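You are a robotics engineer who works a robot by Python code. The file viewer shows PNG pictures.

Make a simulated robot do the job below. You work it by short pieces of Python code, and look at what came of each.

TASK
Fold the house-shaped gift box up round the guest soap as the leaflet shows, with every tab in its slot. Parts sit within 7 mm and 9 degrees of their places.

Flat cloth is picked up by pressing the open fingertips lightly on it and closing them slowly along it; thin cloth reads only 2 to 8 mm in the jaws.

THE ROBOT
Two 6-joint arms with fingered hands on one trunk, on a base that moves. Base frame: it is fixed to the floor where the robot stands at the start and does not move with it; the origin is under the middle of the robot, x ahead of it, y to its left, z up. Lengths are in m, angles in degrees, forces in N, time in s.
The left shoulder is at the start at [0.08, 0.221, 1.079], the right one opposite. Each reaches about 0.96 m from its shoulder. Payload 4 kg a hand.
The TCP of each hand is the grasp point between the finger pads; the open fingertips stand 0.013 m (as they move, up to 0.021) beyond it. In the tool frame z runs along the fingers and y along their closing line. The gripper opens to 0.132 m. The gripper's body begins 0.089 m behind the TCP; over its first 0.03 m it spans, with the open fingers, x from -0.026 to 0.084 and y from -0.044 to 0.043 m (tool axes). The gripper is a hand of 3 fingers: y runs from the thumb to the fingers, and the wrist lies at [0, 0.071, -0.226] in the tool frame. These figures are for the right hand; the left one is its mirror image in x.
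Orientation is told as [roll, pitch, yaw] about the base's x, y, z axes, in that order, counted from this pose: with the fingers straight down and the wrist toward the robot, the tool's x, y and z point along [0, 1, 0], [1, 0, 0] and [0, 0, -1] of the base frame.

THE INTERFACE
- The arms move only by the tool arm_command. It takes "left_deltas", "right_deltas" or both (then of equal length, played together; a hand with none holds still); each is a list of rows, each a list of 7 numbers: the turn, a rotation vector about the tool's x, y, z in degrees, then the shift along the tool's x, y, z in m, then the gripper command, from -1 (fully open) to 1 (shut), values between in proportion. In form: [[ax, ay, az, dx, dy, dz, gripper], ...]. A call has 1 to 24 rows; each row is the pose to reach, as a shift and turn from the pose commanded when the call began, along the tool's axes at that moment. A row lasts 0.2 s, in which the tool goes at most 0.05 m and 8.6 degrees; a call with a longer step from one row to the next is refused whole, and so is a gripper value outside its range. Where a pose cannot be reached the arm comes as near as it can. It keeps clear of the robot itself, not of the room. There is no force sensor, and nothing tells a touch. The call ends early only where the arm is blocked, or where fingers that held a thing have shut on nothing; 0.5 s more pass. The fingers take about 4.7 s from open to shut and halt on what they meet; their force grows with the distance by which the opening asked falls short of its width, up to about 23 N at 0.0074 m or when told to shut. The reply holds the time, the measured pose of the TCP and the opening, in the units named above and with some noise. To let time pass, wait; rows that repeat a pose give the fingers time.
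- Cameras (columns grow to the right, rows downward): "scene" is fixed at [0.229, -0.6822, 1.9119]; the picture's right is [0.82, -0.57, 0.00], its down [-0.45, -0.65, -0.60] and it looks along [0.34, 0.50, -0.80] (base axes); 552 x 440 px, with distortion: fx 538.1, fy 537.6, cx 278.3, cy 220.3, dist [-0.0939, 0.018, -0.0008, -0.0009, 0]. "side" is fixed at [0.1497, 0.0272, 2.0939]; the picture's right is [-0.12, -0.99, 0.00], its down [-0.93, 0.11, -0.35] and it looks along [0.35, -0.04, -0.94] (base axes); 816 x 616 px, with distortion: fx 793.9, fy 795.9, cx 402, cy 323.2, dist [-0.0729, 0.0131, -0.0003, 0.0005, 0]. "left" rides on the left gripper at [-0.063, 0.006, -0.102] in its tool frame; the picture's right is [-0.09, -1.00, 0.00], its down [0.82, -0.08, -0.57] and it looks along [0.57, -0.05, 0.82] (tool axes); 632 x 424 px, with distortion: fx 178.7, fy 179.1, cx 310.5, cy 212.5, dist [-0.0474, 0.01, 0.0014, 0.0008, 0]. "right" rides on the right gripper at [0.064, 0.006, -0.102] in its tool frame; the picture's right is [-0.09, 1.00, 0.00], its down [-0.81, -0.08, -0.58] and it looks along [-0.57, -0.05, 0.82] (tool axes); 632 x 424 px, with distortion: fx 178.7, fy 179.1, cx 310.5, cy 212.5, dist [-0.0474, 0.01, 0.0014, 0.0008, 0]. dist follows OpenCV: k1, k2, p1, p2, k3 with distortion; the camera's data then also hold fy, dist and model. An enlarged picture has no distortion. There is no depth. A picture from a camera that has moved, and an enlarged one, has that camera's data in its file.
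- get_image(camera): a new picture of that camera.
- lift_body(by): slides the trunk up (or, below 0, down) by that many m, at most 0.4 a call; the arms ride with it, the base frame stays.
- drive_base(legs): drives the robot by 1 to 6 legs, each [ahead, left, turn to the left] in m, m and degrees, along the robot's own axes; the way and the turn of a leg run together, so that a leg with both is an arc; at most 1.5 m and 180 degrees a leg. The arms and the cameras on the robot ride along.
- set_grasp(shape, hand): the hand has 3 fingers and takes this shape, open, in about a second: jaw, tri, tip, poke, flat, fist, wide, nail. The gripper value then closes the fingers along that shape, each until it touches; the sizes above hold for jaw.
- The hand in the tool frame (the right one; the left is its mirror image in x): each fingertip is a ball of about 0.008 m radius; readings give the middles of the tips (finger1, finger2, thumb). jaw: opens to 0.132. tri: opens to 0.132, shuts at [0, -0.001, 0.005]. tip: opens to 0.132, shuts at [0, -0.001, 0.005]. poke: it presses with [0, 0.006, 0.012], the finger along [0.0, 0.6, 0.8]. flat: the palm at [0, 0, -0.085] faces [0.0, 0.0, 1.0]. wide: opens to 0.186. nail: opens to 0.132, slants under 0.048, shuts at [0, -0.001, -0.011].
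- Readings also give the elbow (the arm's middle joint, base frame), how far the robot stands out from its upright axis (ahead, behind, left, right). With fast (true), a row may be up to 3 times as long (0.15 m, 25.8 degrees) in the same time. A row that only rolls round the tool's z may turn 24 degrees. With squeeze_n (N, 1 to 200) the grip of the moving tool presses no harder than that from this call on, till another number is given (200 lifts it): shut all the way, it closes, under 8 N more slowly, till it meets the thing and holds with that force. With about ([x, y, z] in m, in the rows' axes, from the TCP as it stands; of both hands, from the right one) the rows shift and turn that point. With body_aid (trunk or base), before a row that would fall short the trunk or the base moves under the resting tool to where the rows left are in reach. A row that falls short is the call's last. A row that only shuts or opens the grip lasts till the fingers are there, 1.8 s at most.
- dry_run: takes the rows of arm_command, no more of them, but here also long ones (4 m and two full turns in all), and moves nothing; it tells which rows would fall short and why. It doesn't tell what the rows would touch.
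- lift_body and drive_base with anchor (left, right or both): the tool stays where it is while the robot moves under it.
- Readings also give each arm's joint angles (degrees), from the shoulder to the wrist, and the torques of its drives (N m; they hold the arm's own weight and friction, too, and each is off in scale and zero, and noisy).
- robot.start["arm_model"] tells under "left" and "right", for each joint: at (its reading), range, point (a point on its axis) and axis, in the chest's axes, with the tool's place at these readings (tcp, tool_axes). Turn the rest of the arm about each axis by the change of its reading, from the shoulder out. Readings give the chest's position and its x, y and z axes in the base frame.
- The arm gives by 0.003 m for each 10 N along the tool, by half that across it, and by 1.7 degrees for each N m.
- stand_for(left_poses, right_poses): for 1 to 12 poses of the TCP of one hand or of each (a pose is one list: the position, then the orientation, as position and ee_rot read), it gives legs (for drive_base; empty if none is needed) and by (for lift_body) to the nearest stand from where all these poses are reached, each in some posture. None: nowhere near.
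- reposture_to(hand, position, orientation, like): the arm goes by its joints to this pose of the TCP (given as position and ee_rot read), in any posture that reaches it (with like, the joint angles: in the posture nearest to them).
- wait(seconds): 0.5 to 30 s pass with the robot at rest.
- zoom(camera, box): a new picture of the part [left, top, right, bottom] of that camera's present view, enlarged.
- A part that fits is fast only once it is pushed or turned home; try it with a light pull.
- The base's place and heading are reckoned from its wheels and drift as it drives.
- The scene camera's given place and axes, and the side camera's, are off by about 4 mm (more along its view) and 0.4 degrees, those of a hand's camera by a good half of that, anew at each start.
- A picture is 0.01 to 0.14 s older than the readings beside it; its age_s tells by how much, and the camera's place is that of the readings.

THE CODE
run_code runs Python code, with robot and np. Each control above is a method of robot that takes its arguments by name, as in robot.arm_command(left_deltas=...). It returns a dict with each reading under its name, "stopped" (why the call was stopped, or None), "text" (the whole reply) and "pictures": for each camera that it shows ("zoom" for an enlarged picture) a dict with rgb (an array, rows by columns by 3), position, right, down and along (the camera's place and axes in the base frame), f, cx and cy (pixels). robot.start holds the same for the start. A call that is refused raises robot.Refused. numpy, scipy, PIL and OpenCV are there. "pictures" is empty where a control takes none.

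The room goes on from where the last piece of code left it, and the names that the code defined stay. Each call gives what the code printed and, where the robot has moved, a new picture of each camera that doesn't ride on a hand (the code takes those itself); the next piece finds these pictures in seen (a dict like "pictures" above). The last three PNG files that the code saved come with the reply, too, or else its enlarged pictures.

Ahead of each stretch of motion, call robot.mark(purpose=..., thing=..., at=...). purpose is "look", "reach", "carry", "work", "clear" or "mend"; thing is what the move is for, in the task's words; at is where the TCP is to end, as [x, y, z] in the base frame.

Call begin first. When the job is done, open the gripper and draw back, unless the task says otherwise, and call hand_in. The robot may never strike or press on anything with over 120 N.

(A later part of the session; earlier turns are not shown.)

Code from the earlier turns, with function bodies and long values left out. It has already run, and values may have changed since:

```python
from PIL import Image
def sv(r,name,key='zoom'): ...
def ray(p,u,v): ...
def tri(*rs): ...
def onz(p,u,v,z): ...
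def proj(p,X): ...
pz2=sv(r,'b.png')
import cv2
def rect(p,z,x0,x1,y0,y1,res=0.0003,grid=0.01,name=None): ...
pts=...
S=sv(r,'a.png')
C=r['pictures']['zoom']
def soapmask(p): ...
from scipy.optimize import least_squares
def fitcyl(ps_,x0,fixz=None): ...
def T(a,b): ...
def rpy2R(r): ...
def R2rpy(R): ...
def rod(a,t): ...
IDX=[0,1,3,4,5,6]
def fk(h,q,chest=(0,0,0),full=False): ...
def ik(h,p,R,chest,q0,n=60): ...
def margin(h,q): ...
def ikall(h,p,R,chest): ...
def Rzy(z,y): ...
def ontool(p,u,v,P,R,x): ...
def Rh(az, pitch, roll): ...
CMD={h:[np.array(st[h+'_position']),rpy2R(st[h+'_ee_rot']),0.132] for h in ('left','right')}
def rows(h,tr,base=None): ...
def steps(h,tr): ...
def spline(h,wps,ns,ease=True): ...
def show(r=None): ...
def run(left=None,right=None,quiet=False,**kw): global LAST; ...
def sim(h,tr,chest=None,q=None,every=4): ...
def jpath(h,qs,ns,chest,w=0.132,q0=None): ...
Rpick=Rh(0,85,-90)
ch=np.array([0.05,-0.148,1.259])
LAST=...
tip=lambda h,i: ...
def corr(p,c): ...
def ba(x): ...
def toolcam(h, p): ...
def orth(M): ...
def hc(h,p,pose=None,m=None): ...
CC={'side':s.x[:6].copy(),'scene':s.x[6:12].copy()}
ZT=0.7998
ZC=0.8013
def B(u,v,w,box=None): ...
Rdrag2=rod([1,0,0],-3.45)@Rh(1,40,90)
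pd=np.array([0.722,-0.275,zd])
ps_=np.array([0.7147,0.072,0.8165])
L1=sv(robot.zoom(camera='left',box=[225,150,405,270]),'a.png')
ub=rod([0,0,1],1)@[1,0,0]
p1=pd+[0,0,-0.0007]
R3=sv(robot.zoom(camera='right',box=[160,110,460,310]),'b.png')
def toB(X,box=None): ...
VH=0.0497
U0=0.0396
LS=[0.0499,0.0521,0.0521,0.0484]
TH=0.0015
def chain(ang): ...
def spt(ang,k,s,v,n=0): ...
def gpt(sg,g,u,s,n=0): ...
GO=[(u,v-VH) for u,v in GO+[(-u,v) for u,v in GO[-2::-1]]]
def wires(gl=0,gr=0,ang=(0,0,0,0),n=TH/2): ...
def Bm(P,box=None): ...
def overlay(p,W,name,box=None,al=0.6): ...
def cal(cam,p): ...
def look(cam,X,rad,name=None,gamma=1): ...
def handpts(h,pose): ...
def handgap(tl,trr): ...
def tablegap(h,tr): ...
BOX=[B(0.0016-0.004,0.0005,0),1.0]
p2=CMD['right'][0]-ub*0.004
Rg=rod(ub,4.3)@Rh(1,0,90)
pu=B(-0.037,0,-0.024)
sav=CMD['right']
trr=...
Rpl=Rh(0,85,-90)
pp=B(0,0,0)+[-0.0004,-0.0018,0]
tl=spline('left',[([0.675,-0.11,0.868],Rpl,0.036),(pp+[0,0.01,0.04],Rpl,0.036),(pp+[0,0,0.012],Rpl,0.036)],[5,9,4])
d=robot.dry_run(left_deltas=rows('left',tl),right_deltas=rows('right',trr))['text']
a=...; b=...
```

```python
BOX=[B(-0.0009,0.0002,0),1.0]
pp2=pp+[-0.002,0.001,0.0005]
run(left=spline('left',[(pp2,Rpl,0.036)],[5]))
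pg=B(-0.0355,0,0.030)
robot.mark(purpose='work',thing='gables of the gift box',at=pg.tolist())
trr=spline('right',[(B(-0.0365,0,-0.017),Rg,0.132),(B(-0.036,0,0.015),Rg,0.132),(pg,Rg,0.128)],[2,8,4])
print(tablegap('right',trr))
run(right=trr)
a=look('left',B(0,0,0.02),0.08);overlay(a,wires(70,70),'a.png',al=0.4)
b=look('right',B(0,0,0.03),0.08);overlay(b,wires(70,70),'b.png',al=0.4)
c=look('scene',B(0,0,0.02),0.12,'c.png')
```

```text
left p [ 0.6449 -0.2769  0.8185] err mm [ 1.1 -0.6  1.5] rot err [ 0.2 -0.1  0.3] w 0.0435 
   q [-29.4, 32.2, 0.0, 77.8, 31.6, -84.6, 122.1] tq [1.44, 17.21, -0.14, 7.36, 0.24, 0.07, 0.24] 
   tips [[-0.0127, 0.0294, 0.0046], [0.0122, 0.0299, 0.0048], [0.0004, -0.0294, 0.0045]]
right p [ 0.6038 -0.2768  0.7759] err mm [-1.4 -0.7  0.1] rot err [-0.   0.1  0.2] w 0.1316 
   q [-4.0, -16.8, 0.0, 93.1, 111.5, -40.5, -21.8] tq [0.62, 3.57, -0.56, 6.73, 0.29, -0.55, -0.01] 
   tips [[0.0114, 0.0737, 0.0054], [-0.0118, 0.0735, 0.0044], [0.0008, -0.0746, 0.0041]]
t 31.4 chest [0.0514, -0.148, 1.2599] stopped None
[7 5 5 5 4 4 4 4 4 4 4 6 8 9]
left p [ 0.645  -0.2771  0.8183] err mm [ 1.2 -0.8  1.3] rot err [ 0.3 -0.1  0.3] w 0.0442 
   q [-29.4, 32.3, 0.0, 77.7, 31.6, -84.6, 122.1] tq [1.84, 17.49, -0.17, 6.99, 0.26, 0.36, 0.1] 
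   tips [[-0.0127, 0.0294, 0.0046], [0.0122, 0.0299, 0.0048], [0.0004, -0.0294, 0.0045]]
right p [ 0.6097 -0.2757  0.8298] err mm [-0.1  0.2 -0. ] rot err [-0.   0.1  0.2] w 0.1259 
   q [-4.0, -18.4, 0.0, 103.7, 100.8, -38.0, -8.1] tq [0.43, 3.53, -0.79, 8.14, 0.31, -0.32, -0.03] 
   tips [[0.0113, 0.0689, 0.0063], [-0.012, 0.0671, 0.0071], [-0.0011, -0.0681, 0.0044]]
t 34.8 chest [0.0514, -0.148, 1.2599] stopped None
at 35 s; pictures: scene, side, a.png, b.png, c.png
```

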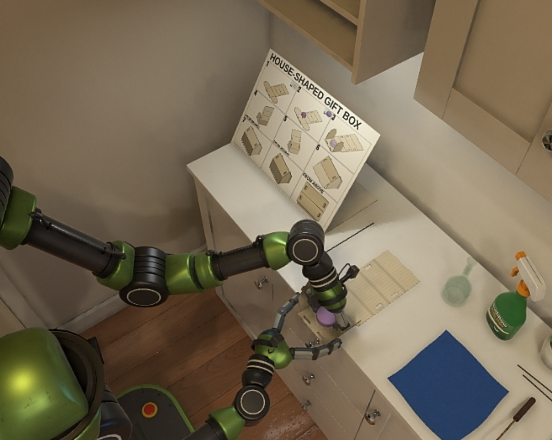

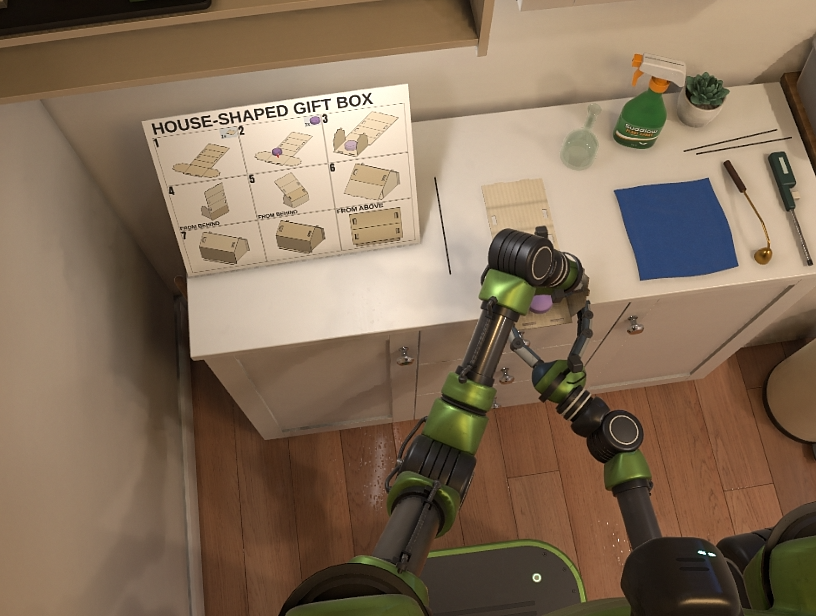

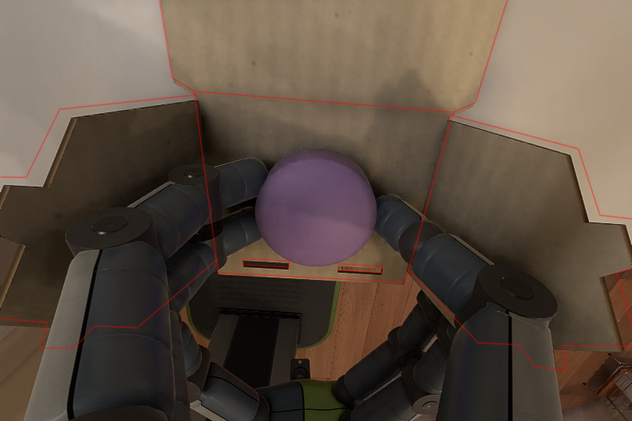

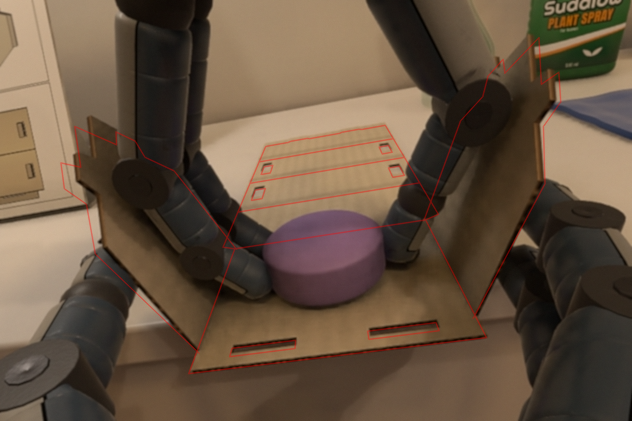

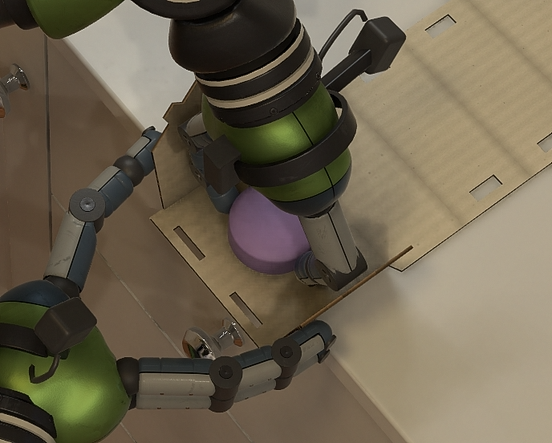

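```python
def soapw(du=0,dv=0):
    t=np.linspace(0,2*np.pi,50);return [np.c_[du+r*np.cos(t),dv+r*np.sin(t),np.full(50,TH+z)] for r,z in ((0.0238,0.003),(0.0238,0.014),(0.021,0.018))]
a=look('left',B(0,0,0.0),0.055);overlay(a,wires(75,75)+soapw(),'a.png',al=0.4)
b=look('right',B(0,0,0.03),0.06);overlay(b,wires(75,75)+soapw(),'b.png',al=0.4)
c=look('side',B(0,0,0.02),0.07);overlay(c,wires(75,75)+soapw(),'c.png',al=0.4)
def T2(a,b): return tri(ray(corr(S,CC['side']),*a),ray(corr(C,CC['scene']),b[0]/2,b[1]/2))[0]
LBR=T2((421,241),(643,467));LTR=T2((408,90),(752,277));print(LBR,LTR,T2((590,113),(932,523)))
```

```text
[ 0.7827 -0.086   0.8136] [ 0.9298 -0.0787  1.0669] [ 0.9296 -0.4049  0.9483]
at 35 s; pictures: a.png, b.png, c.png
```

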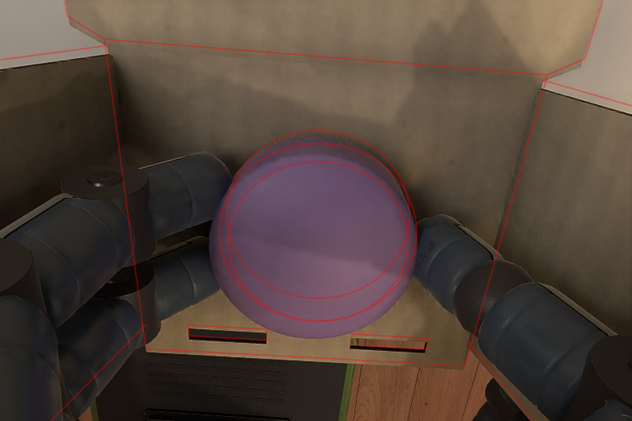

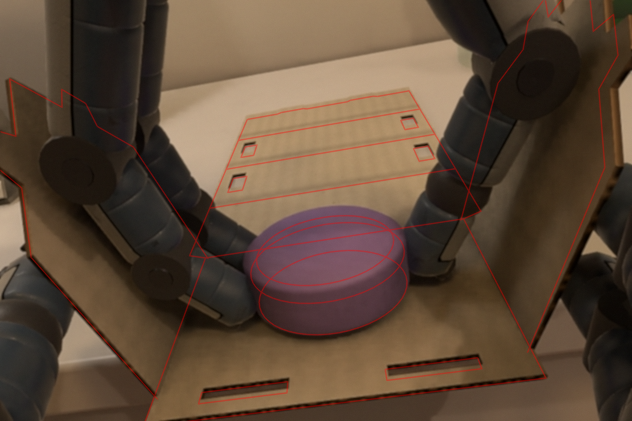

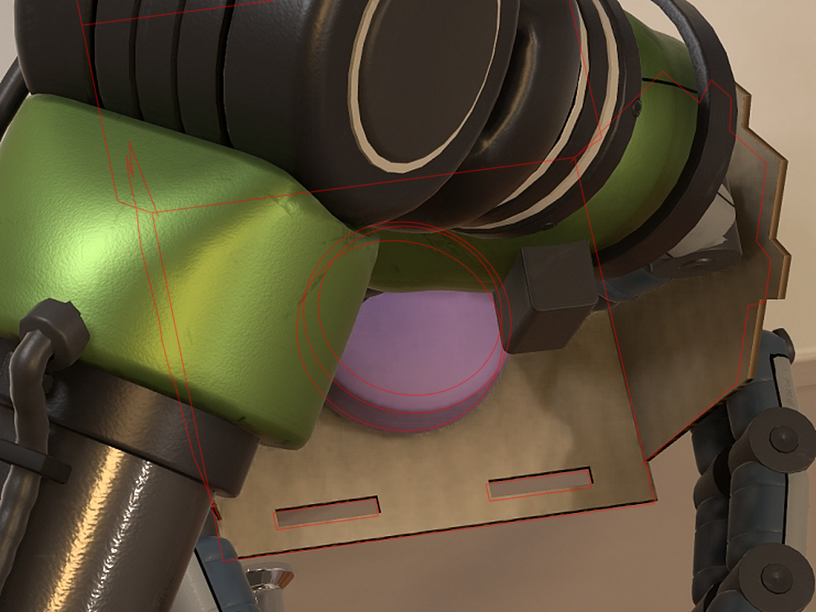

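```python
TT=np.array([0,-0.0746,0.004])
def TP(X,R,w=0.132,t=None): return [np.array(X)-R@(TT if t is None else t),R,w]
def leafgap(tr):
    e=(LTR-LBR);e[1]=0;e/=np.linalg.norm(e);n=np.array([-e[2],0,e[0]]);out=[]
    for t in tr:
        a,r=handpts('left',t);d=(a-LBR)@n-0.0175*np.maximum(a[:,1]-LBR[1],0);dy=LBR[1]-0.003-a[:,1]
        out.append((np.where((d>0)|(dy>0),np.hypot(np.maximum(d,0),np.maximum(dy,0)),np.maximum(d,dy))-r).min())
    return np.round(np.array(out)*1e3).astype(int)
Ru=Rh(-50,10,-60)
pl0=CMD['left'][0].copy()
sav=CMD['left'];CMD['left']=[pl0,Rpl,0.054]
tl=spline('left',[(pl0+[0,0,0.045],Rpl,0.054),(pl0+[0.003,0.002,0.098],Rpl,0.06),([0.73,-0.22,0.935],Rh(-15,58,-80),0.09),TP(B(0.132,0.075,0.06),Rh(-42,20,-64),0.125),TP(B(0.132,0.074,0.014),Ru)],[3,3,6,8,4])
print('leaf',leafgap(tl),'table',tablegap('left',tl),steps('left',tl));sim('left',tl)
d=robot.dry_run(left_deltas=rows('left',tl))['text'];print(d)
CMD['left']=sav
Rs=rod(ub,-4.6)@Rh(1,0,90)
psq=B(-0.027,0,0.046)
trr=[CMD['right']]*8+spline('right',[(B(-0.028,0,0.043),Rh(1,0,88),0.118),(psq,Rs,0.104),(psq,Rs,0.084)],[4,4,7])
print(handgap(tl,trr))
if 'fall short' not in d and leafgap(tl).min()>12:
    robot.mark(purpose='clear',thing='guest soap',at=(pl0+[0,0,0.1]).tolist())
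    run(left=[[pl0,Rpl,0.054]],quiet=True)
    robot.mark(purpose='work',thing='gables of the gift box',at=psq.tolist())
    run(left=tl,right=trr)
    a=look('left',B(0,0,0.04),0.08);overlay(a,wires(102,102),'a.png',al=0.4)
    b=look('right',B(0,0,0.04),0.07);overlay(b,wires(102,102),'b.png',al=0.4)
    c=look('side',B(0,0,0.03),0.08);overlay(c,wires(102,102),'c.png',al=0.4)
```

```text
leaf [180 184 189 195 201 205 202 190 172 151 130 111  91  68  46  27   8  -3  -8 -12 -11 -17 -14 -16] table [  9  21  37  55  78  97 104 109 113 116 118 117 115 110 102  93  82  70  58  47  35  22  10   5] (np.float64(0.02263764545807903), np.float64(7.266089331783107))
0 [ 0.644 -0.276  0.823] [-29.  33.  77.  32. -85. 122.] wrist [ 0.624 -0.206  1.048] elbow [ 0.333 -0.042  0.965]
4 [ 0.645 -0.276  0.892] [-29.  36.  83.  32. -93. 127.] wrist [ 0.625 -0.205  1.117] elbow [ 0.349 -0.051  0.981]
8 [ 0.676 -0.255  0.929] [-27.  36.  89.  33. -96. 111.] wrist [ 0.622 -0.177  1.145] elbow [ 0.353 -0.04   0.98 ]
12 [ 0.745 -0.21   0.934] [-19.  34.  89.  39. -93.  78.] wrist [ 0.648 -0.103  1.121] elbow [ 0.356 -0.004  0.97 ]
16 [ 0.809 -0.165  0.912] [ -8.  33.  76.  51. -89.  35.] wrist [ 0.695 -0.011  1.05 ] elbow [0.364 0.038 0.969]
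20 [ 0.827 -0.154  0.877] [ -3.  36.  58.  60. -86.  -4.] wrist [0.725 0.038 0.97 ] elbow [0.381 0.058 0.982]
23 [ 0.827 -0.159  0.851] [ -3.  40.  43.  64. -84. -21.] wrist [0.735 0.045 0.925] elbow [0.4   0.06  0.999]
left margin 19.0 err 2e-05 max dq 11.6
every row is in reach
left fingertips at the last pose, as now bent (base frame): [[0.848, -0.154, 0.875], [0.856, -0.143, 0.855], [0.809, -0.177, 0.836]]
[ 19  23  25  33  47  62  69  76  87 101 109 117 121 122 120 121 125 129 131 131 131 131 131 132]
at 35 s; pictures: scene, side
```

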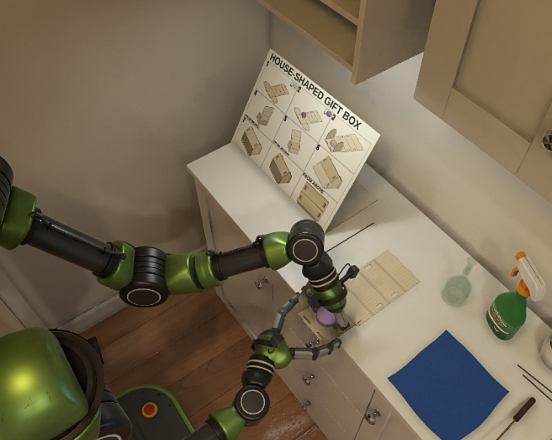

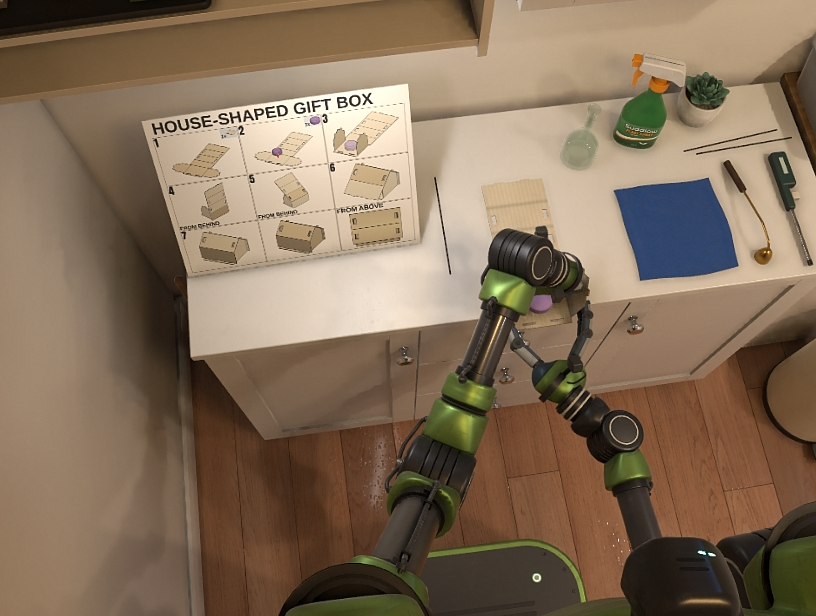

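```python
for u in (0.115,0.13):
 for az in (-45,-55,-65):
  for roll in (-45,-30,-15):
    R=Rh(az,5,roll);t=[TP(B(u,0.074,0.013),R),TP(B(u,0.04,0.012),R)]
    q,e=ik('left',t[1][0],R,ch,[-3,40,0,43,40,-84,-21])
    print(u,az,roll,leafgap(t),tablegap('left',t),np.round(q[IDX]),round(e,4),'thumbdir',np.round(R@[0,-0.34,0.94],2),'f1',np.round(toB(t[1][0]+R@[-0.012,0.074,0.005]),3))
```

```text
0.115 -45 -45 [13 38] [4 3] [ -8.  28.  66.  56. -74. -20.] 0.0 thumbdir [ 0.48 -0.82 -0.32] f1 [0.192 0.099 0.125]
0.115 -45 -30 [47 69] [4 3] [-11.  25.  74.  45. -72. -22.] 0.0 thumbdir [ 0.52 -0.76 -0.38] f1 [0.17  0.075 0.146]
0.115 -45 -15 [80 93] [4 3] [-14.  23.  81.  33. -70. -26.] 0.0 thumbdir [ 0.58 -0.7  -0.41] f1 [0.144 0.049 0.158]
0.115 -55 -45 [ 9 33] [4 3] [ -6.  36.  52.  59. -81. -31.] 0.0 thumbdir [ 0.33 -0.89 -0.32] f1 [0.201 0.085 0.125]
0.115 -55 -30 [42 58] [4 3] [ -9.  32.  64.  49. -79. -34.] 0.0 thumbdir [ 0.38 -0.84 -0.38] f1 [0.175 0.065 0.146]
0.115 -55 -15 [68 76] [4 3] [-11.  27.  73.  39. -75. -38.] 0.0 thumbdir [ 0.45 -0.79 -0.41] f1 [0.145 0.044 0.158]
0.115 -65 -45 [ 5 19] [4 3] [ -6.  50.  27.  59. -85. -46.] 0.0 thumbdir [ 0.17 -0.93 -0.32] f1 [0.208 0.069 0.125]
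0.115 -65 -30 [35 37] [4 3] [ -7.  40.  50.  51. -84. -46.] 0.0 thumbdir [ 0.23 -0.9  -0.38] f1 [0.179 0.054 0.146]
0.115 -65 -15 [52 56] [4 3] [ -9.  33.  63.  44. -80. -50.] 0.0 thumbdir [ 0.3  -0.86 -0.41] f1 [0.145 0.038 0.158]
0.13 -45 -45 [ 5 31] [4 3] [ -8.  31.  61.  56. -74. -21.] 0.0 thumbdir [ 0.48 -0.82 -0.32] f1 [0.207 0.099 0.125]
0.13 -45 -30 [38 61] [4 3] [-10.  28.  70.  45. -72. -24.] 0.0 thumbdir [ 0.52 -0.76 -0.38] f1 [0.185 0.075 0.146]
0.13 -45 -15 [71 82] [4 3] [-14.  25.  77.  33. -69. -27.] 0.0 thumbdir [ 0.58 -0.7  -0.41] f1 [0.159 0.049 0.158]
0.13 -55 -45 [ 1 24] [4 3] [ -6.  40.  45.  59. -80. -34.] 0.0 thumbdir [ 0.33 -0.89 -0.32] f1 [0.216 0.085 0.125]
0.13 -55 -30 [32 45] [4 3] [ -8.  35.  59.  49. -77. -36.] 0.0 thumbdir [ 0.38 -0.84 -0.38] f1 [0.19  0.065 0.146]
0.13 -55 -15 [55 63] [4 3] [-11.  30.  69.  40. -74. -39.] 0.0 thumbdir [ 0.45 -0.79 -0.41] f1 [0.16  0.044 0.158]
0.13 -65 -45 [-6  6] [4 3] [ -6.  55.  17.  59. -82. -50.] 0.0085 thumbdir [ 0.17 -0.93 -0.32] f1 [0.223 0.069 0.125]
0.13 -65 -30 [23 24] [4 3] [ -7.  44.  42.  52. -82. -48.] 0.0 thumbdir [ 0.23 -0.9  -0.38] f1 [0.194 0.054 0.146]
0.13 -65 -15 [39 43] [4 3] [ -9.  36.  58.  44. -78. -51.] 0.0 thumbdir [ 0.3  -0.86 -0.41] f1 [0.16  0.038 0.158]
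at 35 s; pictures: none, as the robot has not moved
```

```python
from scipy.spatial import cKDTree
def panelpts(gl,gr,ang,which='g0123'):
    P=[]
    if 'g' in which:
        poly=(np.array(GO)*1000).astype(np.float32)
        G=[(u,s) for u in np.linspace(-.0385,.0385,27) for s in np.arange(0.001,.083,.002) if cv2.pointPolygonTest(poly,(u*1000,s*1000),True)>-0.3]
        for sg,g in ((1,gl),(-1,gr)): P+=[gpt(sg,g,u,s) for u,s in G]
    Pc,A=chain(ang)
    for k in range(4):
        if str(k) in which:
            for s in np.linspace(0,LS[k],14):
                q=Pc[k]+s*np.array([np.cos(A[k]),np.sin(A[k])]);P+=[(q[0],v,q[1]) for v in np.linspace(-.0578,.0578,30)]
    return np.array(P)
def boxgap(h,tr,gl=90,gr=90,ang=(0,0,0,0),which='g0123'):
    T_=cKDTree(Bm(panelpts(gl,gr,ang,which)));out=[]
    for t in tr:
        a,r=handpts(h,t);out.append((T_.query(a)[0]-r).min())
    return np.round(np.array(out)*1e3).astype(int)
Ru=Rh(-55,5,-30)
sav=CMD['left'];CMD['left']=[pl0,Rpl,0.054]
tl=spline('left',[(pl0+[0,0,0.045],Rpl,0.054),(pl0+[0.003,0.002,0.098],Rpl,0.06),([0.73,-0.235,0.935],Rh(-15,58,-70),0.09),TP(B(0.13,0.075,0.06),Rh(-47,15,-36),0.125),TP(B(0.13,0.075,0.015),Ru)],[3,3,6,8,4])
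print('leaf',leafgap(tl),'table',tablegap('left',tl),'box',boxgap('left',tl,75,75),steps('left',tl));sim('left',tl,every=0)
d=robot.dry_run(left_deltas=rows('left',tl))['text'];print(d)
ok='fall short' not in d and leafgap(tl).min()>15 and steps('left',tl)[1]<8.6 and boxgap('left',tl,75,75).min()>2
CMD['left']=sav
if ok:
    robot.mark(purpose='clear',thing='guest soap',at=(pl0+[0,0,0.1]).tolist())
    run(left=[[pl0,Rpl,0.054]],quiet=True)
    robot.mark(purpose='work',thing='gables of the gift box',at=psq.tolist())
    run(left=tl,right=trr)
    a=look('left',B(0,0,0.04),0.08);overlay(a,wires(102,102),'a.png',al=0.4)
    b=look('right',B(0,0,0.04),0.07);overlay(b,wires(102,102),'b.png',al=0.4)
    c=look('side',B(0,0,0.03),0.08);overlay(c,wires(102,102),'c.png',al=0.4)
```

```text
leaf [180 184 189 195 201 205 202 191 175 157 139 121 105  89  75  62  50  43  42  42  38  34  32  32] table [  9  21  37  55  78  97 104 110 113 115 115 113 108 102  95  87  78  68  58  49  38  24  12   6] box [ 8 11 16 20 25 34 35 37 46 61 71 79 82 75 69 64 67 68 59 51 41 28 18 13] (np.float64(0.022602333274777786), np.float64(9.686065533201482))
left margin 15.6 err 2e-05 max dq 13.1
every row is in reach
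left fingertips at the last pose, as now bent (base frame): [[0.814, -0.182, 0.91], [0.831, -0.169, 0.899], [0.795, -0.188, 0.853]]
at 35 s; pictures: scene, side
```

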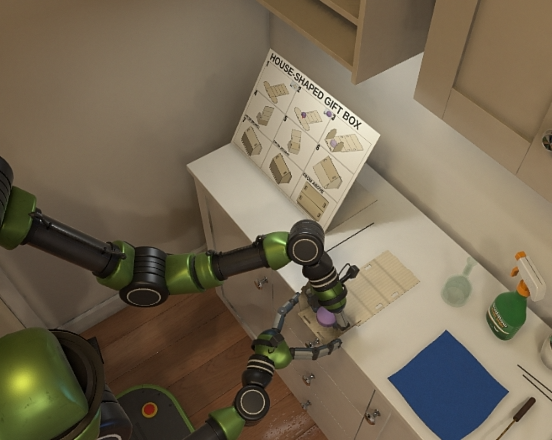

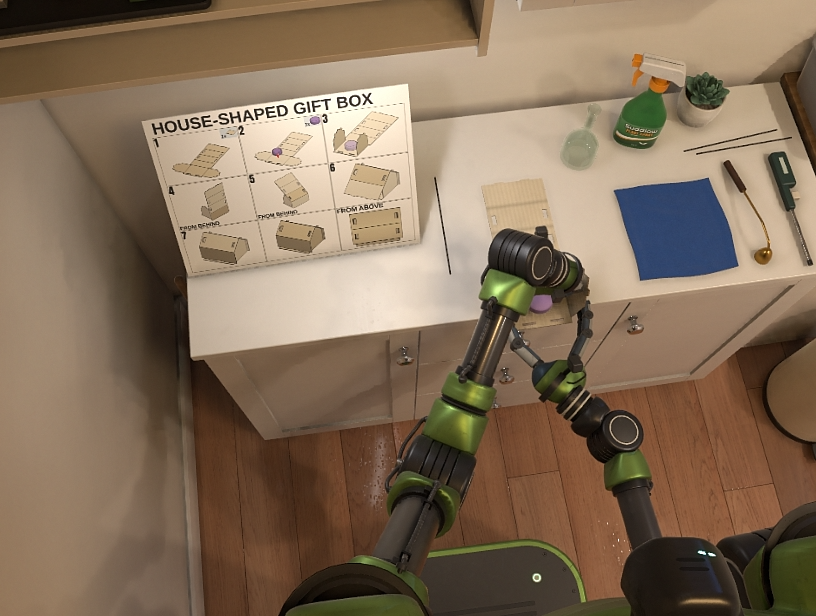

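```python
sav=CMD['left'];CMD['left']=[pl0,Rpl,0.054]
tl=spline('left',[(pl0+[0,0,0.045],Rpl,0.054),(pl0+[0.003,0.002,0.098],Rpl,0.06),([0.73,-0.235,0.935],Rh(-15,58,-70),0.09),TP(B(0.13,0.075,0.05),Rh(-50,11,-33),0.132)],[3,3,6,12])
print('leaf',leafgap(tl).min(),'box',boxgap('left',tl,75,75).min(),steps('left',tl))
ok=leafgap(tl).min()>15 and steps('left',tl)[1]<8.6
CMD['left']=sav
if ok:
    robot.mark(purpose='clear',thing='guest soap',at=(pl0+[0,0,0.1]).tolist())
    run(left=[[pl0,Rpl,0.054]],quiet=True)
    robot.mark(purpose='work',thing='gables of the gift box',at=psq.tolist())
    run(left=tl,right=trr)
    a=look('left',B(0,0,0.04),0.08);overlay(a,wires(102,102),'a.png',al=0.4)
    b=look('right',B(0,0,0.04),0.07);overlay(b,wires(102,102),'b.png',al=0.4)
    c=look('side',B(0,0,0.03),0.08);overlay(c,wires(102,102),'c.png',al=0.4)
```

```text
leaf 44 box 8 (np.float64(0.022602333274777786), np.float64(7.817343345487097))
left p [ 0.8118 -0.1778  0.9117] err mm [ 1.6  0.2 -0.3] rot err [ 0.2 -0.   0.3] w 0.1316 
   q [-6.5, 33.0, 0.0, 71.7, 44.3, -86.8, -20.4] tq [1.49, 18.72, -0.14, 8.27, 0.58, 0.33, 0.11] 
   tips [[-0.0115, 0.0742, 0.005], [0.0121, 0.0741, 0.0056], [-0.0002, -0.0749, 0.0038]]
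right p [ 0.6178 -0.2749  0.8446] err mm [-0.5  0.8 -1.2] rot err [ 0.2 -0.1 -0.1] w 0.0415 
   q [-4.4, -17.8, 0.0, 107.5, 85.9, -36.6, -0.4] tq [0.32, 2.86, -0.84, 7.73, 0.17, 0.0, 0.05] 
   tips [[0.0117, 0.0338, 0.0079], [-0.012, 0.0348, 0.0077], [0.0005, -0.0372, 0.0071]]
t 41.5 chest [0.0519, -0.1483, 1.2598] stopped None
at 44 s; pictures: scene, side, a.png, b.png, c.png
```

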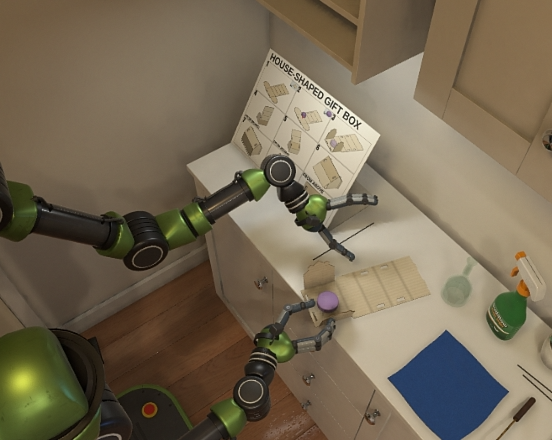

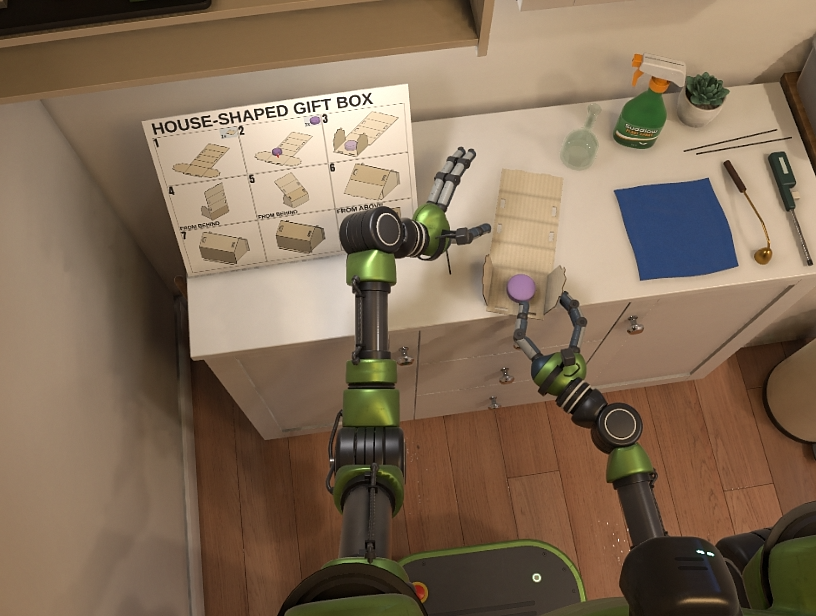

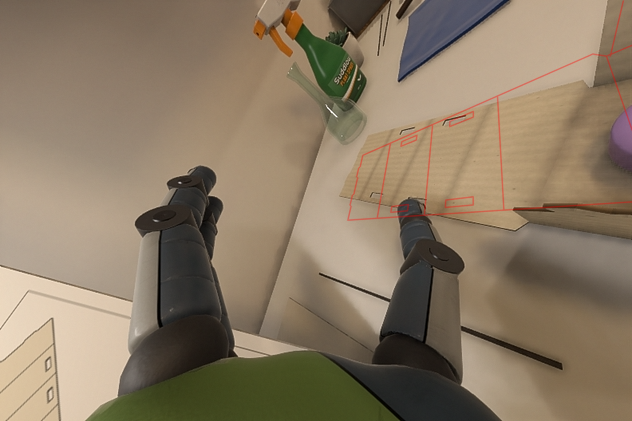

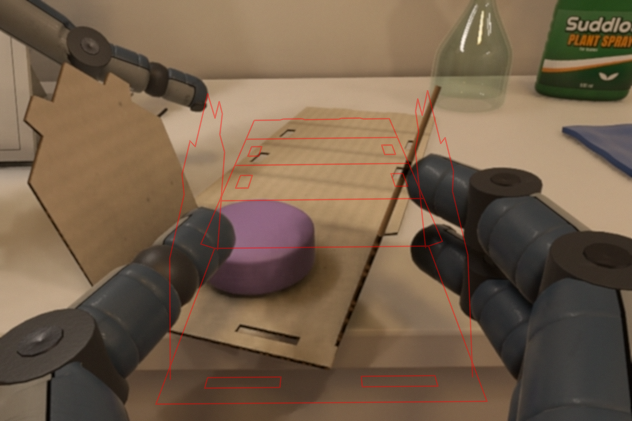

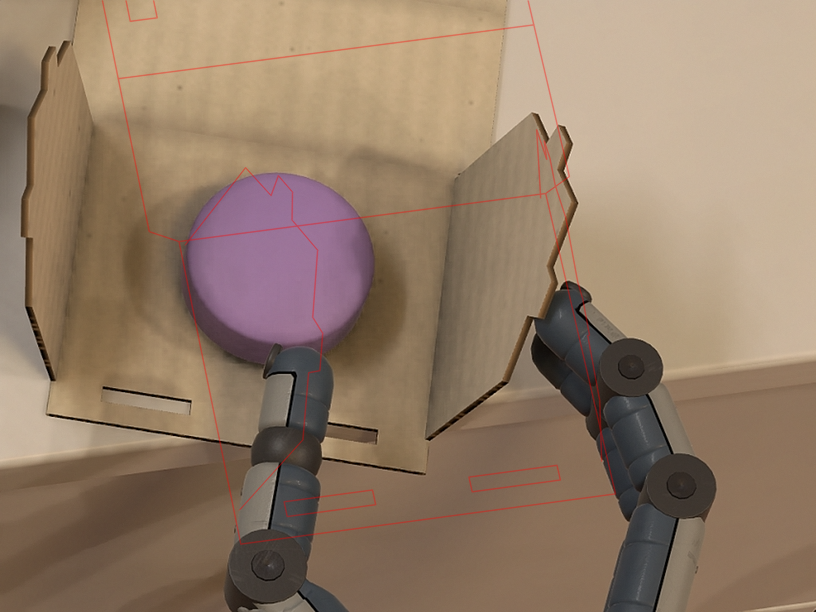

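```python
print(LAST['text'])
def fitbox(ob,x0,free):
    x0=dict(x0)
    def f(z):
        x=dict(x0);x.update(zip(free,z));box=[np.array([x['x'],x['y'],x['z']]),x['yaw'],x['tilt'],x['roll']];res=[]
        for p,fn,u,v in ob: X=Bm(fn(x),box);res+=list((proj(p,X)[0]-[u,v])*((X-p['position'])@p['along'])/p['f']*1e3)
        return np.array(res)
    s=least_squares(f,[x0[k] for k in free],x_scale=[0.001 if k in 'xyz' else 1 for k in free]);x0.update(zip(free,s.x));print({k:round(float(x0[k]),4) for k in free},'res mm',np.round(s.fun,1));return x0
ST=dict(x=BOX[0][0],y=BOX[0][1],z=ZT,yaw=-15,tilt=0,roll=0,gl=70,gr=70,a0=0,a1=0,a2=0,a3=0)
F=lambda u,v:(lambda x:np.array([u,v,TH]))
G=lambda sg,i,n=TH/2:(lambda x:gpt(sg,x['gl' if sg>0 else 'gr'],*GO[i],n))
ang=lambda x:[x['a0'],x['a1'],x['a2'],x['a3']]
SP=lambda k,s,v,n=TH/2:(lambda x:spt(ang(x),k,s,v,n))
ST=fitbox([(c,F(-.0481,.0504),48,413),(c,F(-.0481,-.0504),426,473),(c,G(-1,0),428,438),(c,G(-1,1),507,381),(c,G(-1,6),570,203),(c,G(-1,11),533,113),(c,G(-1,12),457,177),(c,G(1,0),55,380),(c,G(1,1),31,307),(c,G(1,6),33,116),(c,G(1,11),70,42)],ST,['x','y','yaw','gl','gr'])
def setbox(x):
    global BOX;BOX=[np.array([x['x'],x['y'],x['z']]),x['yaw'],x['tilt'],x['roll']]
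W=lambda n=TH/2:wires(ST['gl'],ST['gr'],ang(ST),n)
setbox(ST)
b=look('right',B(0,0,0.04),0.07);overlay(b,W(),'b.png',al=0.4)
c=look('side',B(0.06,0,0.03),0.15);overlay(c,W()+soapw(),'c.png',al=0.4)
a=look('scene',B(0.0,0,0.03),0.09);overlay(a,W()+soapw(),'a.png',al=0.4)
d=robot.dry_run(right_deltas=[[0,0,0,0,0,0,-0.27]]);print(d.keys(),d['text'])
```

```text
time_s: 41.5
left_position: [0.8118, -0.1778, 0.9117]
left_ee_rot: [-70.1, -55.5, 23.7]
left_gripper_width: 0.1316
left_shape: jaw
left_fingertips: [[-0.0115, 0.0742, 0.005], [0.0121, 0.0741, 0.0056], [-0.0002, -0.0749, 0.0038]]
left_joint angles: [-6.5, 33.0, 0.0, 71.7, 44.3, -86.8, -20.4]
left_joint torques: [1.49, 18.72, -0.14, 8.27, 0.58, 0.33, 0.11]
left_elbow: [0.3642, 0.0445, 0.9668]
right_position: [0.6178, -0.2749, 0.8446]
right_ee_rot: [90.1, -4.4, -89.1]
right_gripper_width: 0.0415
right_shape: jaw
right_fingertips: [[0.0117, 0.0338, 0.0079], [-0.012, 0.0348, 0.0077], [0.0005, -0.0372, 0.0071]]
right_joint angles: [-4.4, -17.8, 0.0, 107.5, 85.9, -36.6, -0.4]
right_joint torques: [0.32, 2.86, -0.84, 7.73, 0.17, 0.0, 0.05]
right_elbow: [0.0513, -0.3752, 0.8878]
left joints allow a turn about the tool's z of: [140.0, -210.0]
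right joints allow a turn about the tool's z of: [60.0, -260.0]
trunk travel left (down, up): [-0.512, 0.328]
robot x, y, heading: [0.0482, -0.148, -0.1]
stands out: [0.824, 0.29, 0.3, 0.298]
chest position: [0.0519, -0.1483, 1.2598]
chest axes: [[1.0, -0.002, -0.0022], [0.002, 1.0, 0.0002], [0.0022, -0.0002, 1.0]]
{'x': 0.6704, 'y': -0.2436, 'yaw': -16.8088, 'gl': 75.961, 'gr': 75.3507} res mm [ 0.2  0.2  0.   0.1 -0.7  0.4 -1.  -0.1  0.8 -0.6  0.  -0.2 -0.3  0.3  0.8  0.3  0.1 -0.2 -0.1  0.2  0.1 -0.4]
dict_keys(['stopped', 'text', 'every row is in reach', 'right fingertips at the last pose, as now bent (base frame)', 'pictures']) every row is in reach
right fingertips at the last pose, as now bent (base frame): [[0.627, -0.309, 0.86], [0.627, -0.312, 0.837], [0.625, -0.242, 0.843]]
at 50 s; pictures: scene, side, b.png, c.png, a.png
```

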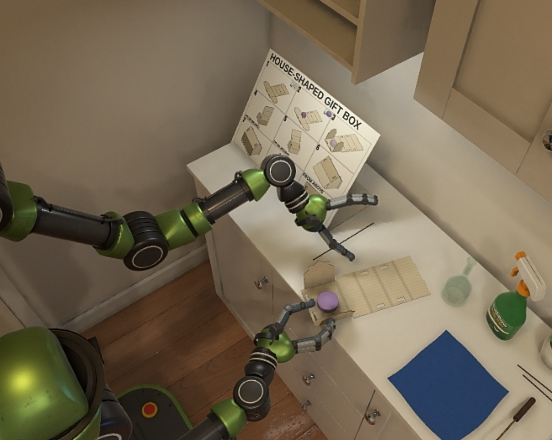

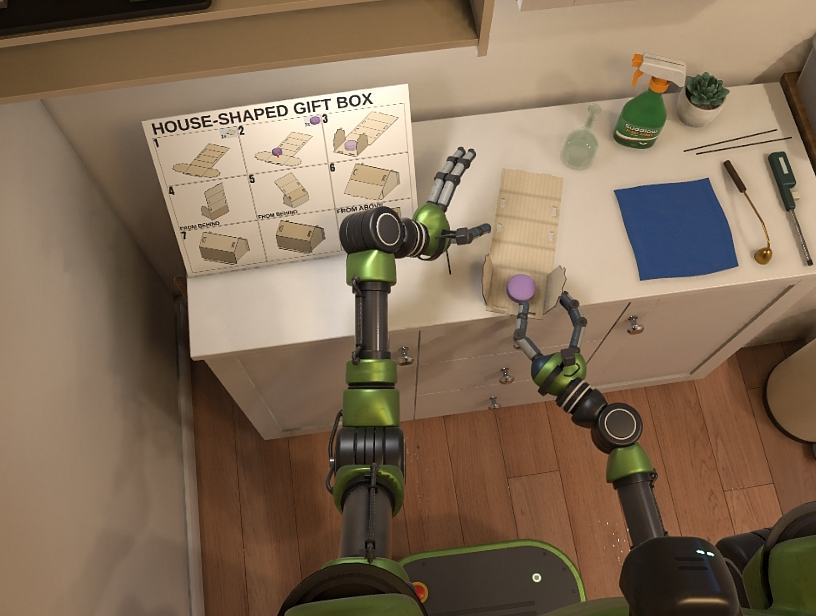

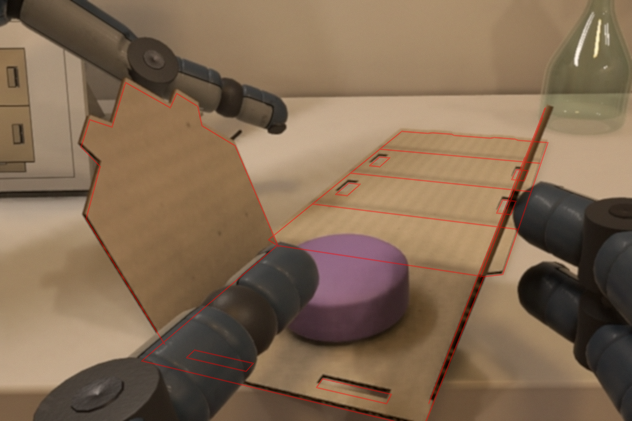

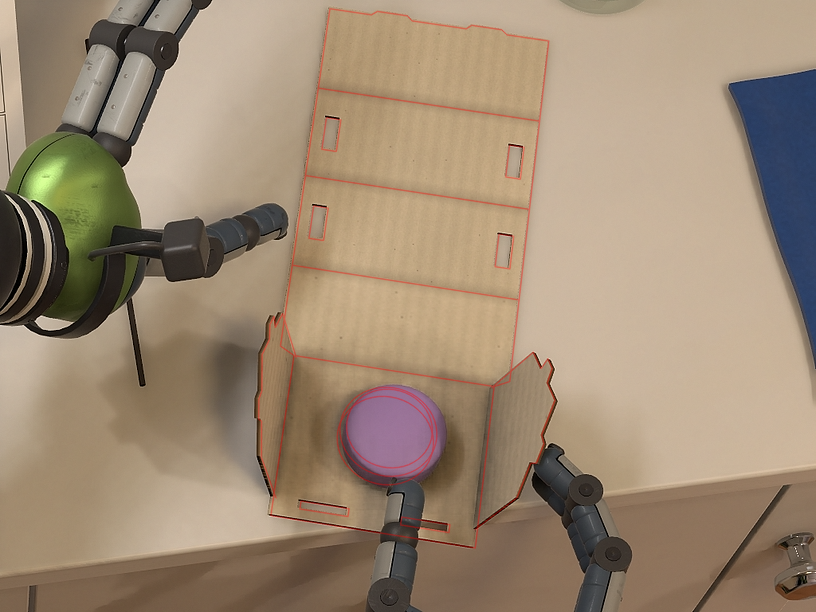

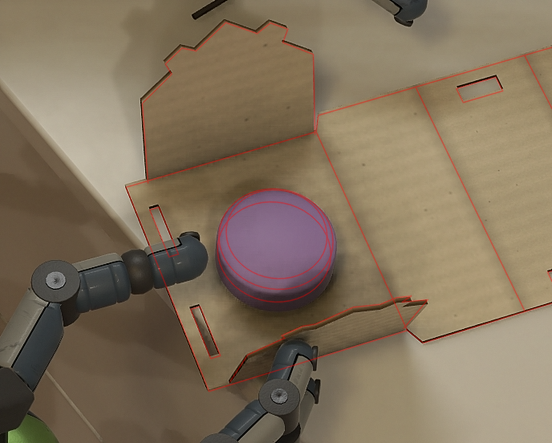

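```python
def Rbox(box=None):
    box=box or BOX;return (Bm(np.eye(3),box)-box[0]).T
def gpose(g,box=None,w=0.0,u=-0.025):
    return [Bm(gpt(-1,g,u,0.034,-0.0005),box),Rbox(box)@Rh(0,0,180-g),w]
tg=gpose(75.5,w=0.084)
trr=spline('right',[tg],[7])
print(tablegap('right',trr),boxgap('right',trr,76,75.5));sim('right',trr,every=0)
robot.mark(purpose='mend',thing='right gable of the gift box',at=tg[0].tolist())
run(right=trr,squeeze_n=12)
b=look('right',B(0,-0.05,0.04),0.07);overlay(b,W(),'b.png',al=0.4)
c=look('side',B(0.0,-0.03,0.03),0.08);overlay(c,W()+soapw(),'c.png',al=0.4)
```

```text
[28 23 18 13  8  5  3] [19 23 28 33 38 41 41]
right margin 6.0 err 2e-05 max dq 17.0
left p [ 0.8119 -0.1779  0.9114] err mm [ 1.7  0.1 -0.6] rot err [0.1 0.1 0.3] w 0.1316 
   q [-6.5, 33.0, 0.0, 71.7, 44.2, -86.8, -20.2] tq [1.57, 18.96, -0.08, 8.01, 0.68, 0.38, 0.09] 
   tips [[-0.0115, 0.0742, 0.005], [0.0121, 0.0741, 0.0056], [-0.0002, -0.0749, 0.0038]]
right p [ 0.6304 -0.293   0.8331] err mm [ 0.9 -0.4 -0.2] rot err [-0.1 -0.2  0.1] w 0.0842 
   q [-16.0, -15.3, 0.0, 99.5, 156.7, -16.7, -55.6] tq [0.21, 4.41, -0.74, 7.17, -0.17, -1.12, -0.02] 
   tips [[0.012, 0.0504, 0.0049], [-0.0126, 0.05, 0.0048], [-0.0002, -0.0514, 0.0037]]
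t 52.0 chest [0.0521, -0.1482, 1.2599] stopped None
at 52 s; pictures: scene, side, b.png, c.png
```

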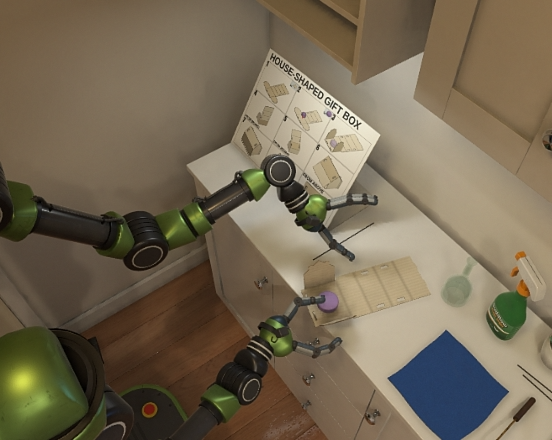

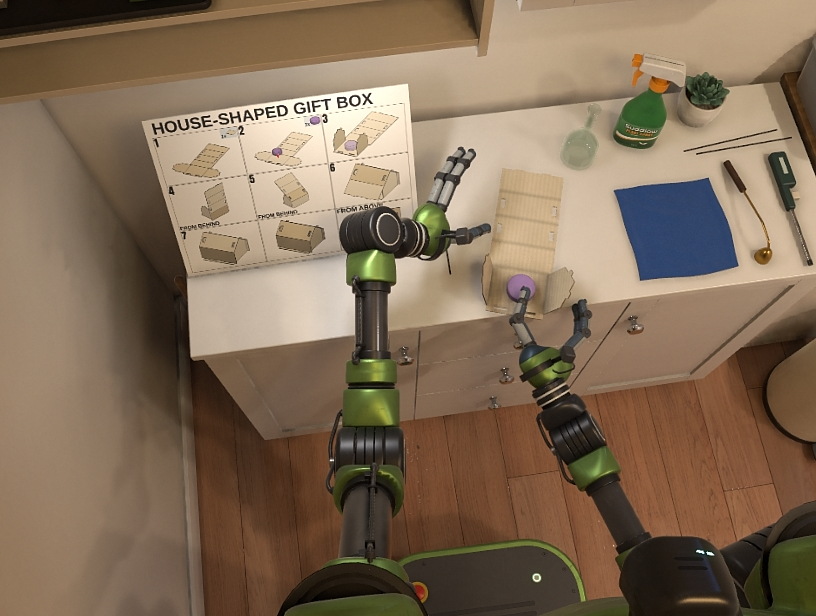

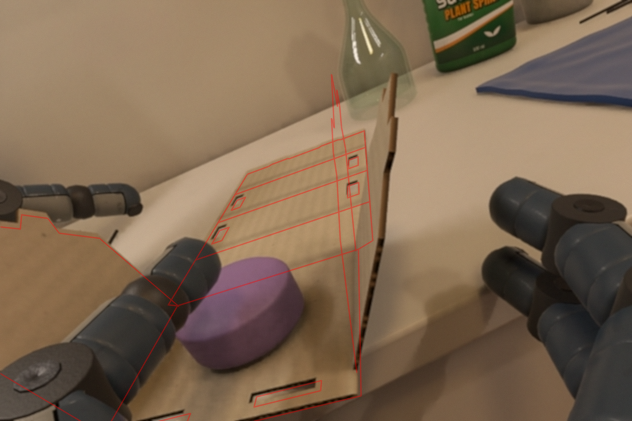

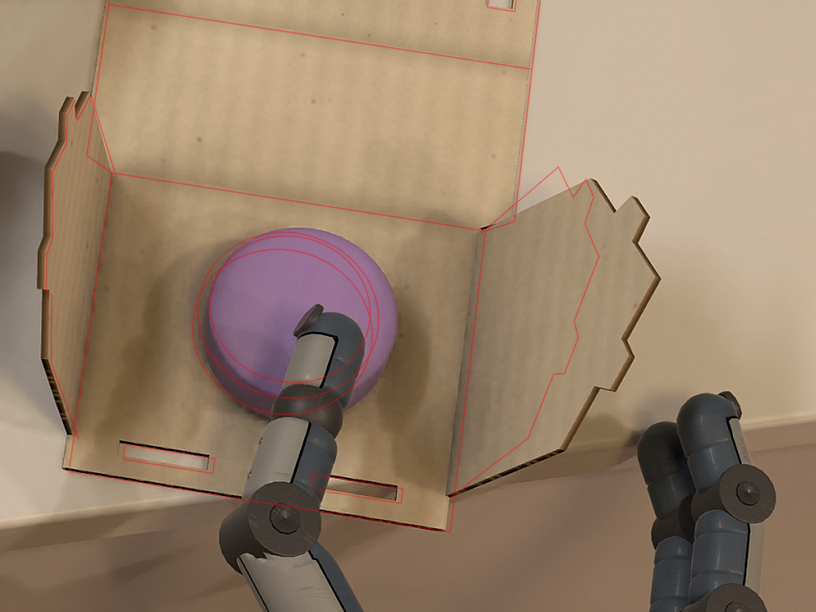

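```python
ST=fitbox([(c,F(-.0481,.0504),63,466),(c,F(-.0481,-.0504),446,529),(c,G(-1,0),448,494),(c,G(-1,1),563,449),(c,G(-1,6),654,277),(c,G(-1,11),590,180),(c,G(-1,12),480,231),(c,G(1,0),71,432),(c,G(1,1),48,359),(c,G(1,6),51,168),(c,G(1,11),88,92)],ST,['x','y','yaw','gl','gr']);setbox(ST)
tg=gpose(75.5,w=0.0)
tg[1]=CMD['right'][1]
run(right=[tg]*3,squeeze_n=12)
b=look('right',B(0,-0.03,0.04),0.07);overlay(b,wires(76,75.5),'b.png',al=0.4)
c=look('side',B(0.0,-0.02,0.03),0.08);overlay(c,wires(76,75.5)+soapw(),'c.png',al=0.4)
```

```text
{'x': 0.6712, 'y': -0.2429, 'yaw': -17.1839, 'gl': 76.2493, 'gr': 62.748} res mm [ 0.3  0.3 -0.2  0.3 -0.7  0.4 -0.8 -0.2  0.6 -0.3  0.4 -0.6 -0.5  0.2  0.8  0.7 -0.1 -0.1 -0.1 -0.3  0.3 -0.4]
left p [ 0.8118 -0.1779  0.9114] err mm [ 1.6  0.1 -0.6] rot err [0.1 0.1 0.3] w 0.1316 
   q [-6.5, 33.0, 0.0, 71.7, 44.2, -86.8, -20.2] tq [1.65, 19.33, -0.2, 7.81, 0.69, 0.38, 0.08] 
   tips [[-0.0115, 0.0742, 0.005], [0.0121, 0.0741, 0.0056], [-0.0002, -0.0749, 0.0038]]
right p [ 0.6305 -0.2921  0.8336] err mm [ 0.5 -0.5  0.3] rot err [-0.1 -0.2  0.1] w 0.0563 
   q [-16.2, -15.2, 0.0, 99.4, 157.3, -16.6, -56.1] tq [0.55, 3.72, -0.74, 7.55, -0.28, -1.01, 0.06] 
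   tips [[0.0121, 0.0373, 0.0046], [-0.0117, 0.0372, 0.0052], [0.0003, -0.0364, 0.0041]]
t 53.1 chest [0.052, -0.1482, 1.2599] stopped None
at 55 s; pictures: scene, side, b.png, c.png
```

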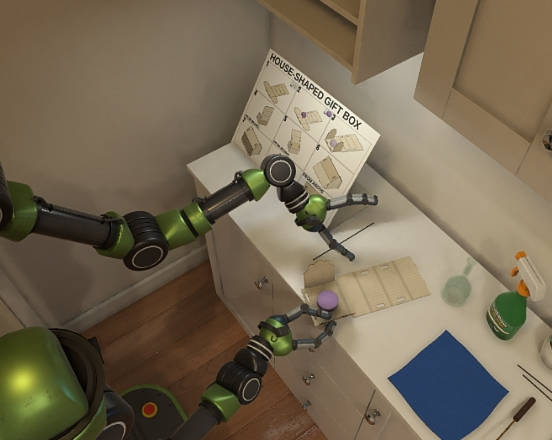

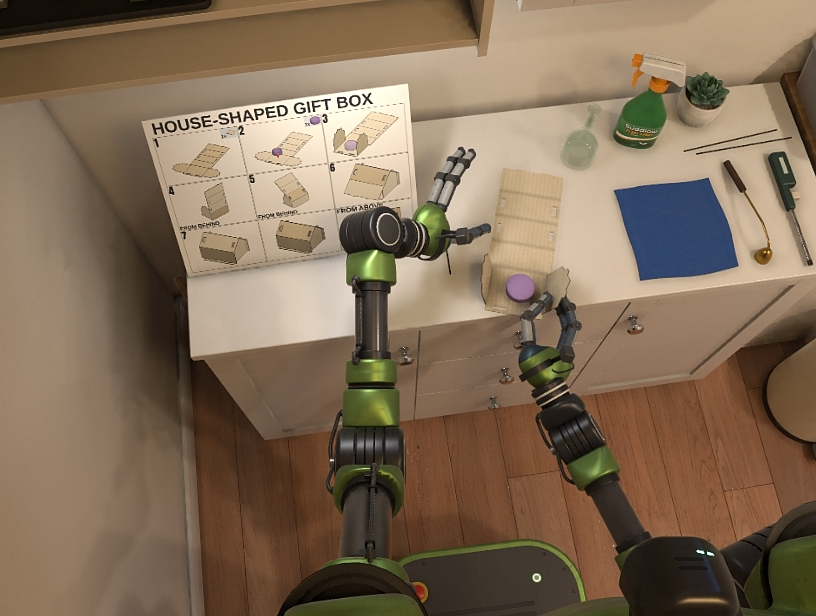

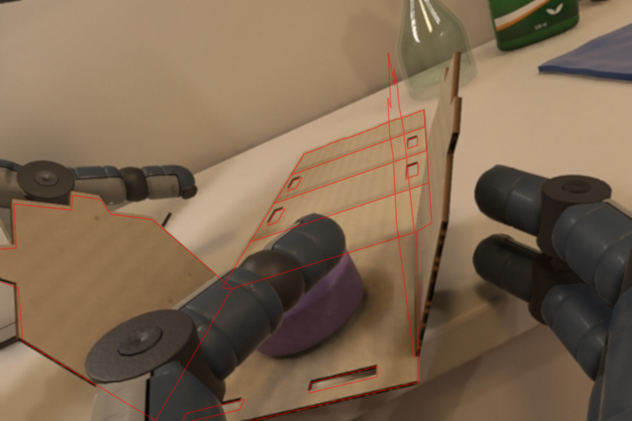

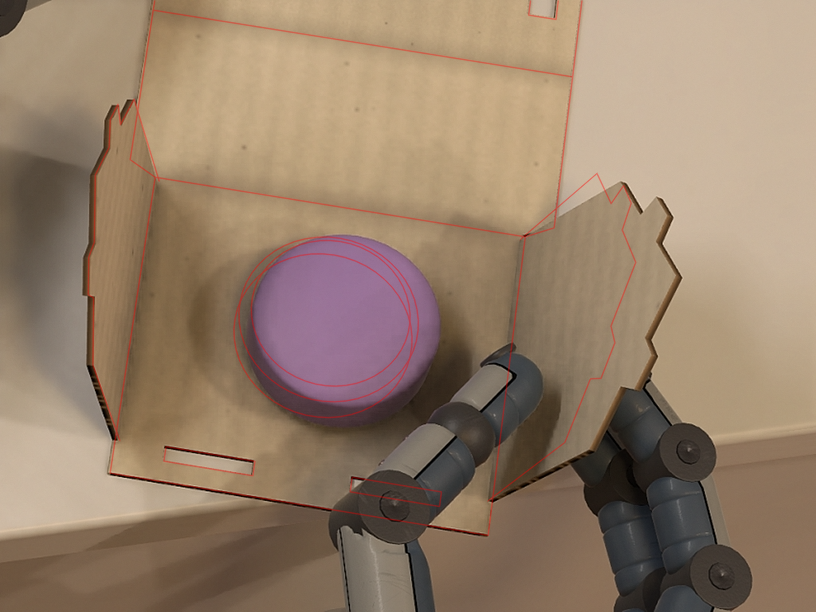

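```python
LAST=robot.wait(seconds=0.5);show()
b=look('right',B(0,-0.03,0.04),0.07);overlay(b,wires(76,75.5),'b.png',al=0.4)
c=look('side',B(0.0,-0.0,0.03),0.07);overlay(c,wires(76,75.5)+soapw(),'c.png',al=0.4)
a=look('scene',B(0.0,-0.0,0.03),0.07);overlay(a,wires(76,75.5)+soapw(),'a.png',al=0.4)
```

```text
left p [ 0.8118 -0.1778  0.9114] err mm [ 1.6  0.2 -0.6] rot err [0.1 0.1 0.3] w 0.1316 
   q [-6.5, 33.0, 0.0, 71.7, 44.2, -86.8, -20.2] tq [1.8, 19.13, -0.11, 8.08, 0.68, 0.36, 0.08] 
   tips [[-0.0115, 0.0742, 0.005], [0.0121, 0.0741, 0.0056], [-0.0002, -0.0749, 0.0038]]
right p [ 0.6305 -0.2921  0.8336] err mm [ 0.5 -0.5  0.3] rot err [-0.1 -0.2  0.1] w 0.0002 
   q [-16.2, -15.2, 0.0, 99.4, 157.3, -16.6, -56.1] tq [0.34, 4.21, -0.53, 7.22, -0.17, -1.01, 0.01] 
   tips [[0.0118, 0.0098, 0.0049], [-0.0122, 0.0058, 0.0043], [0.0003, -0.0058, 0.0039]]
t 55.3 chest [0.052, -0.1482, 1.2599] stopped None
at 55 s; pictures: scene, side, b.png, c.png, a.png
```

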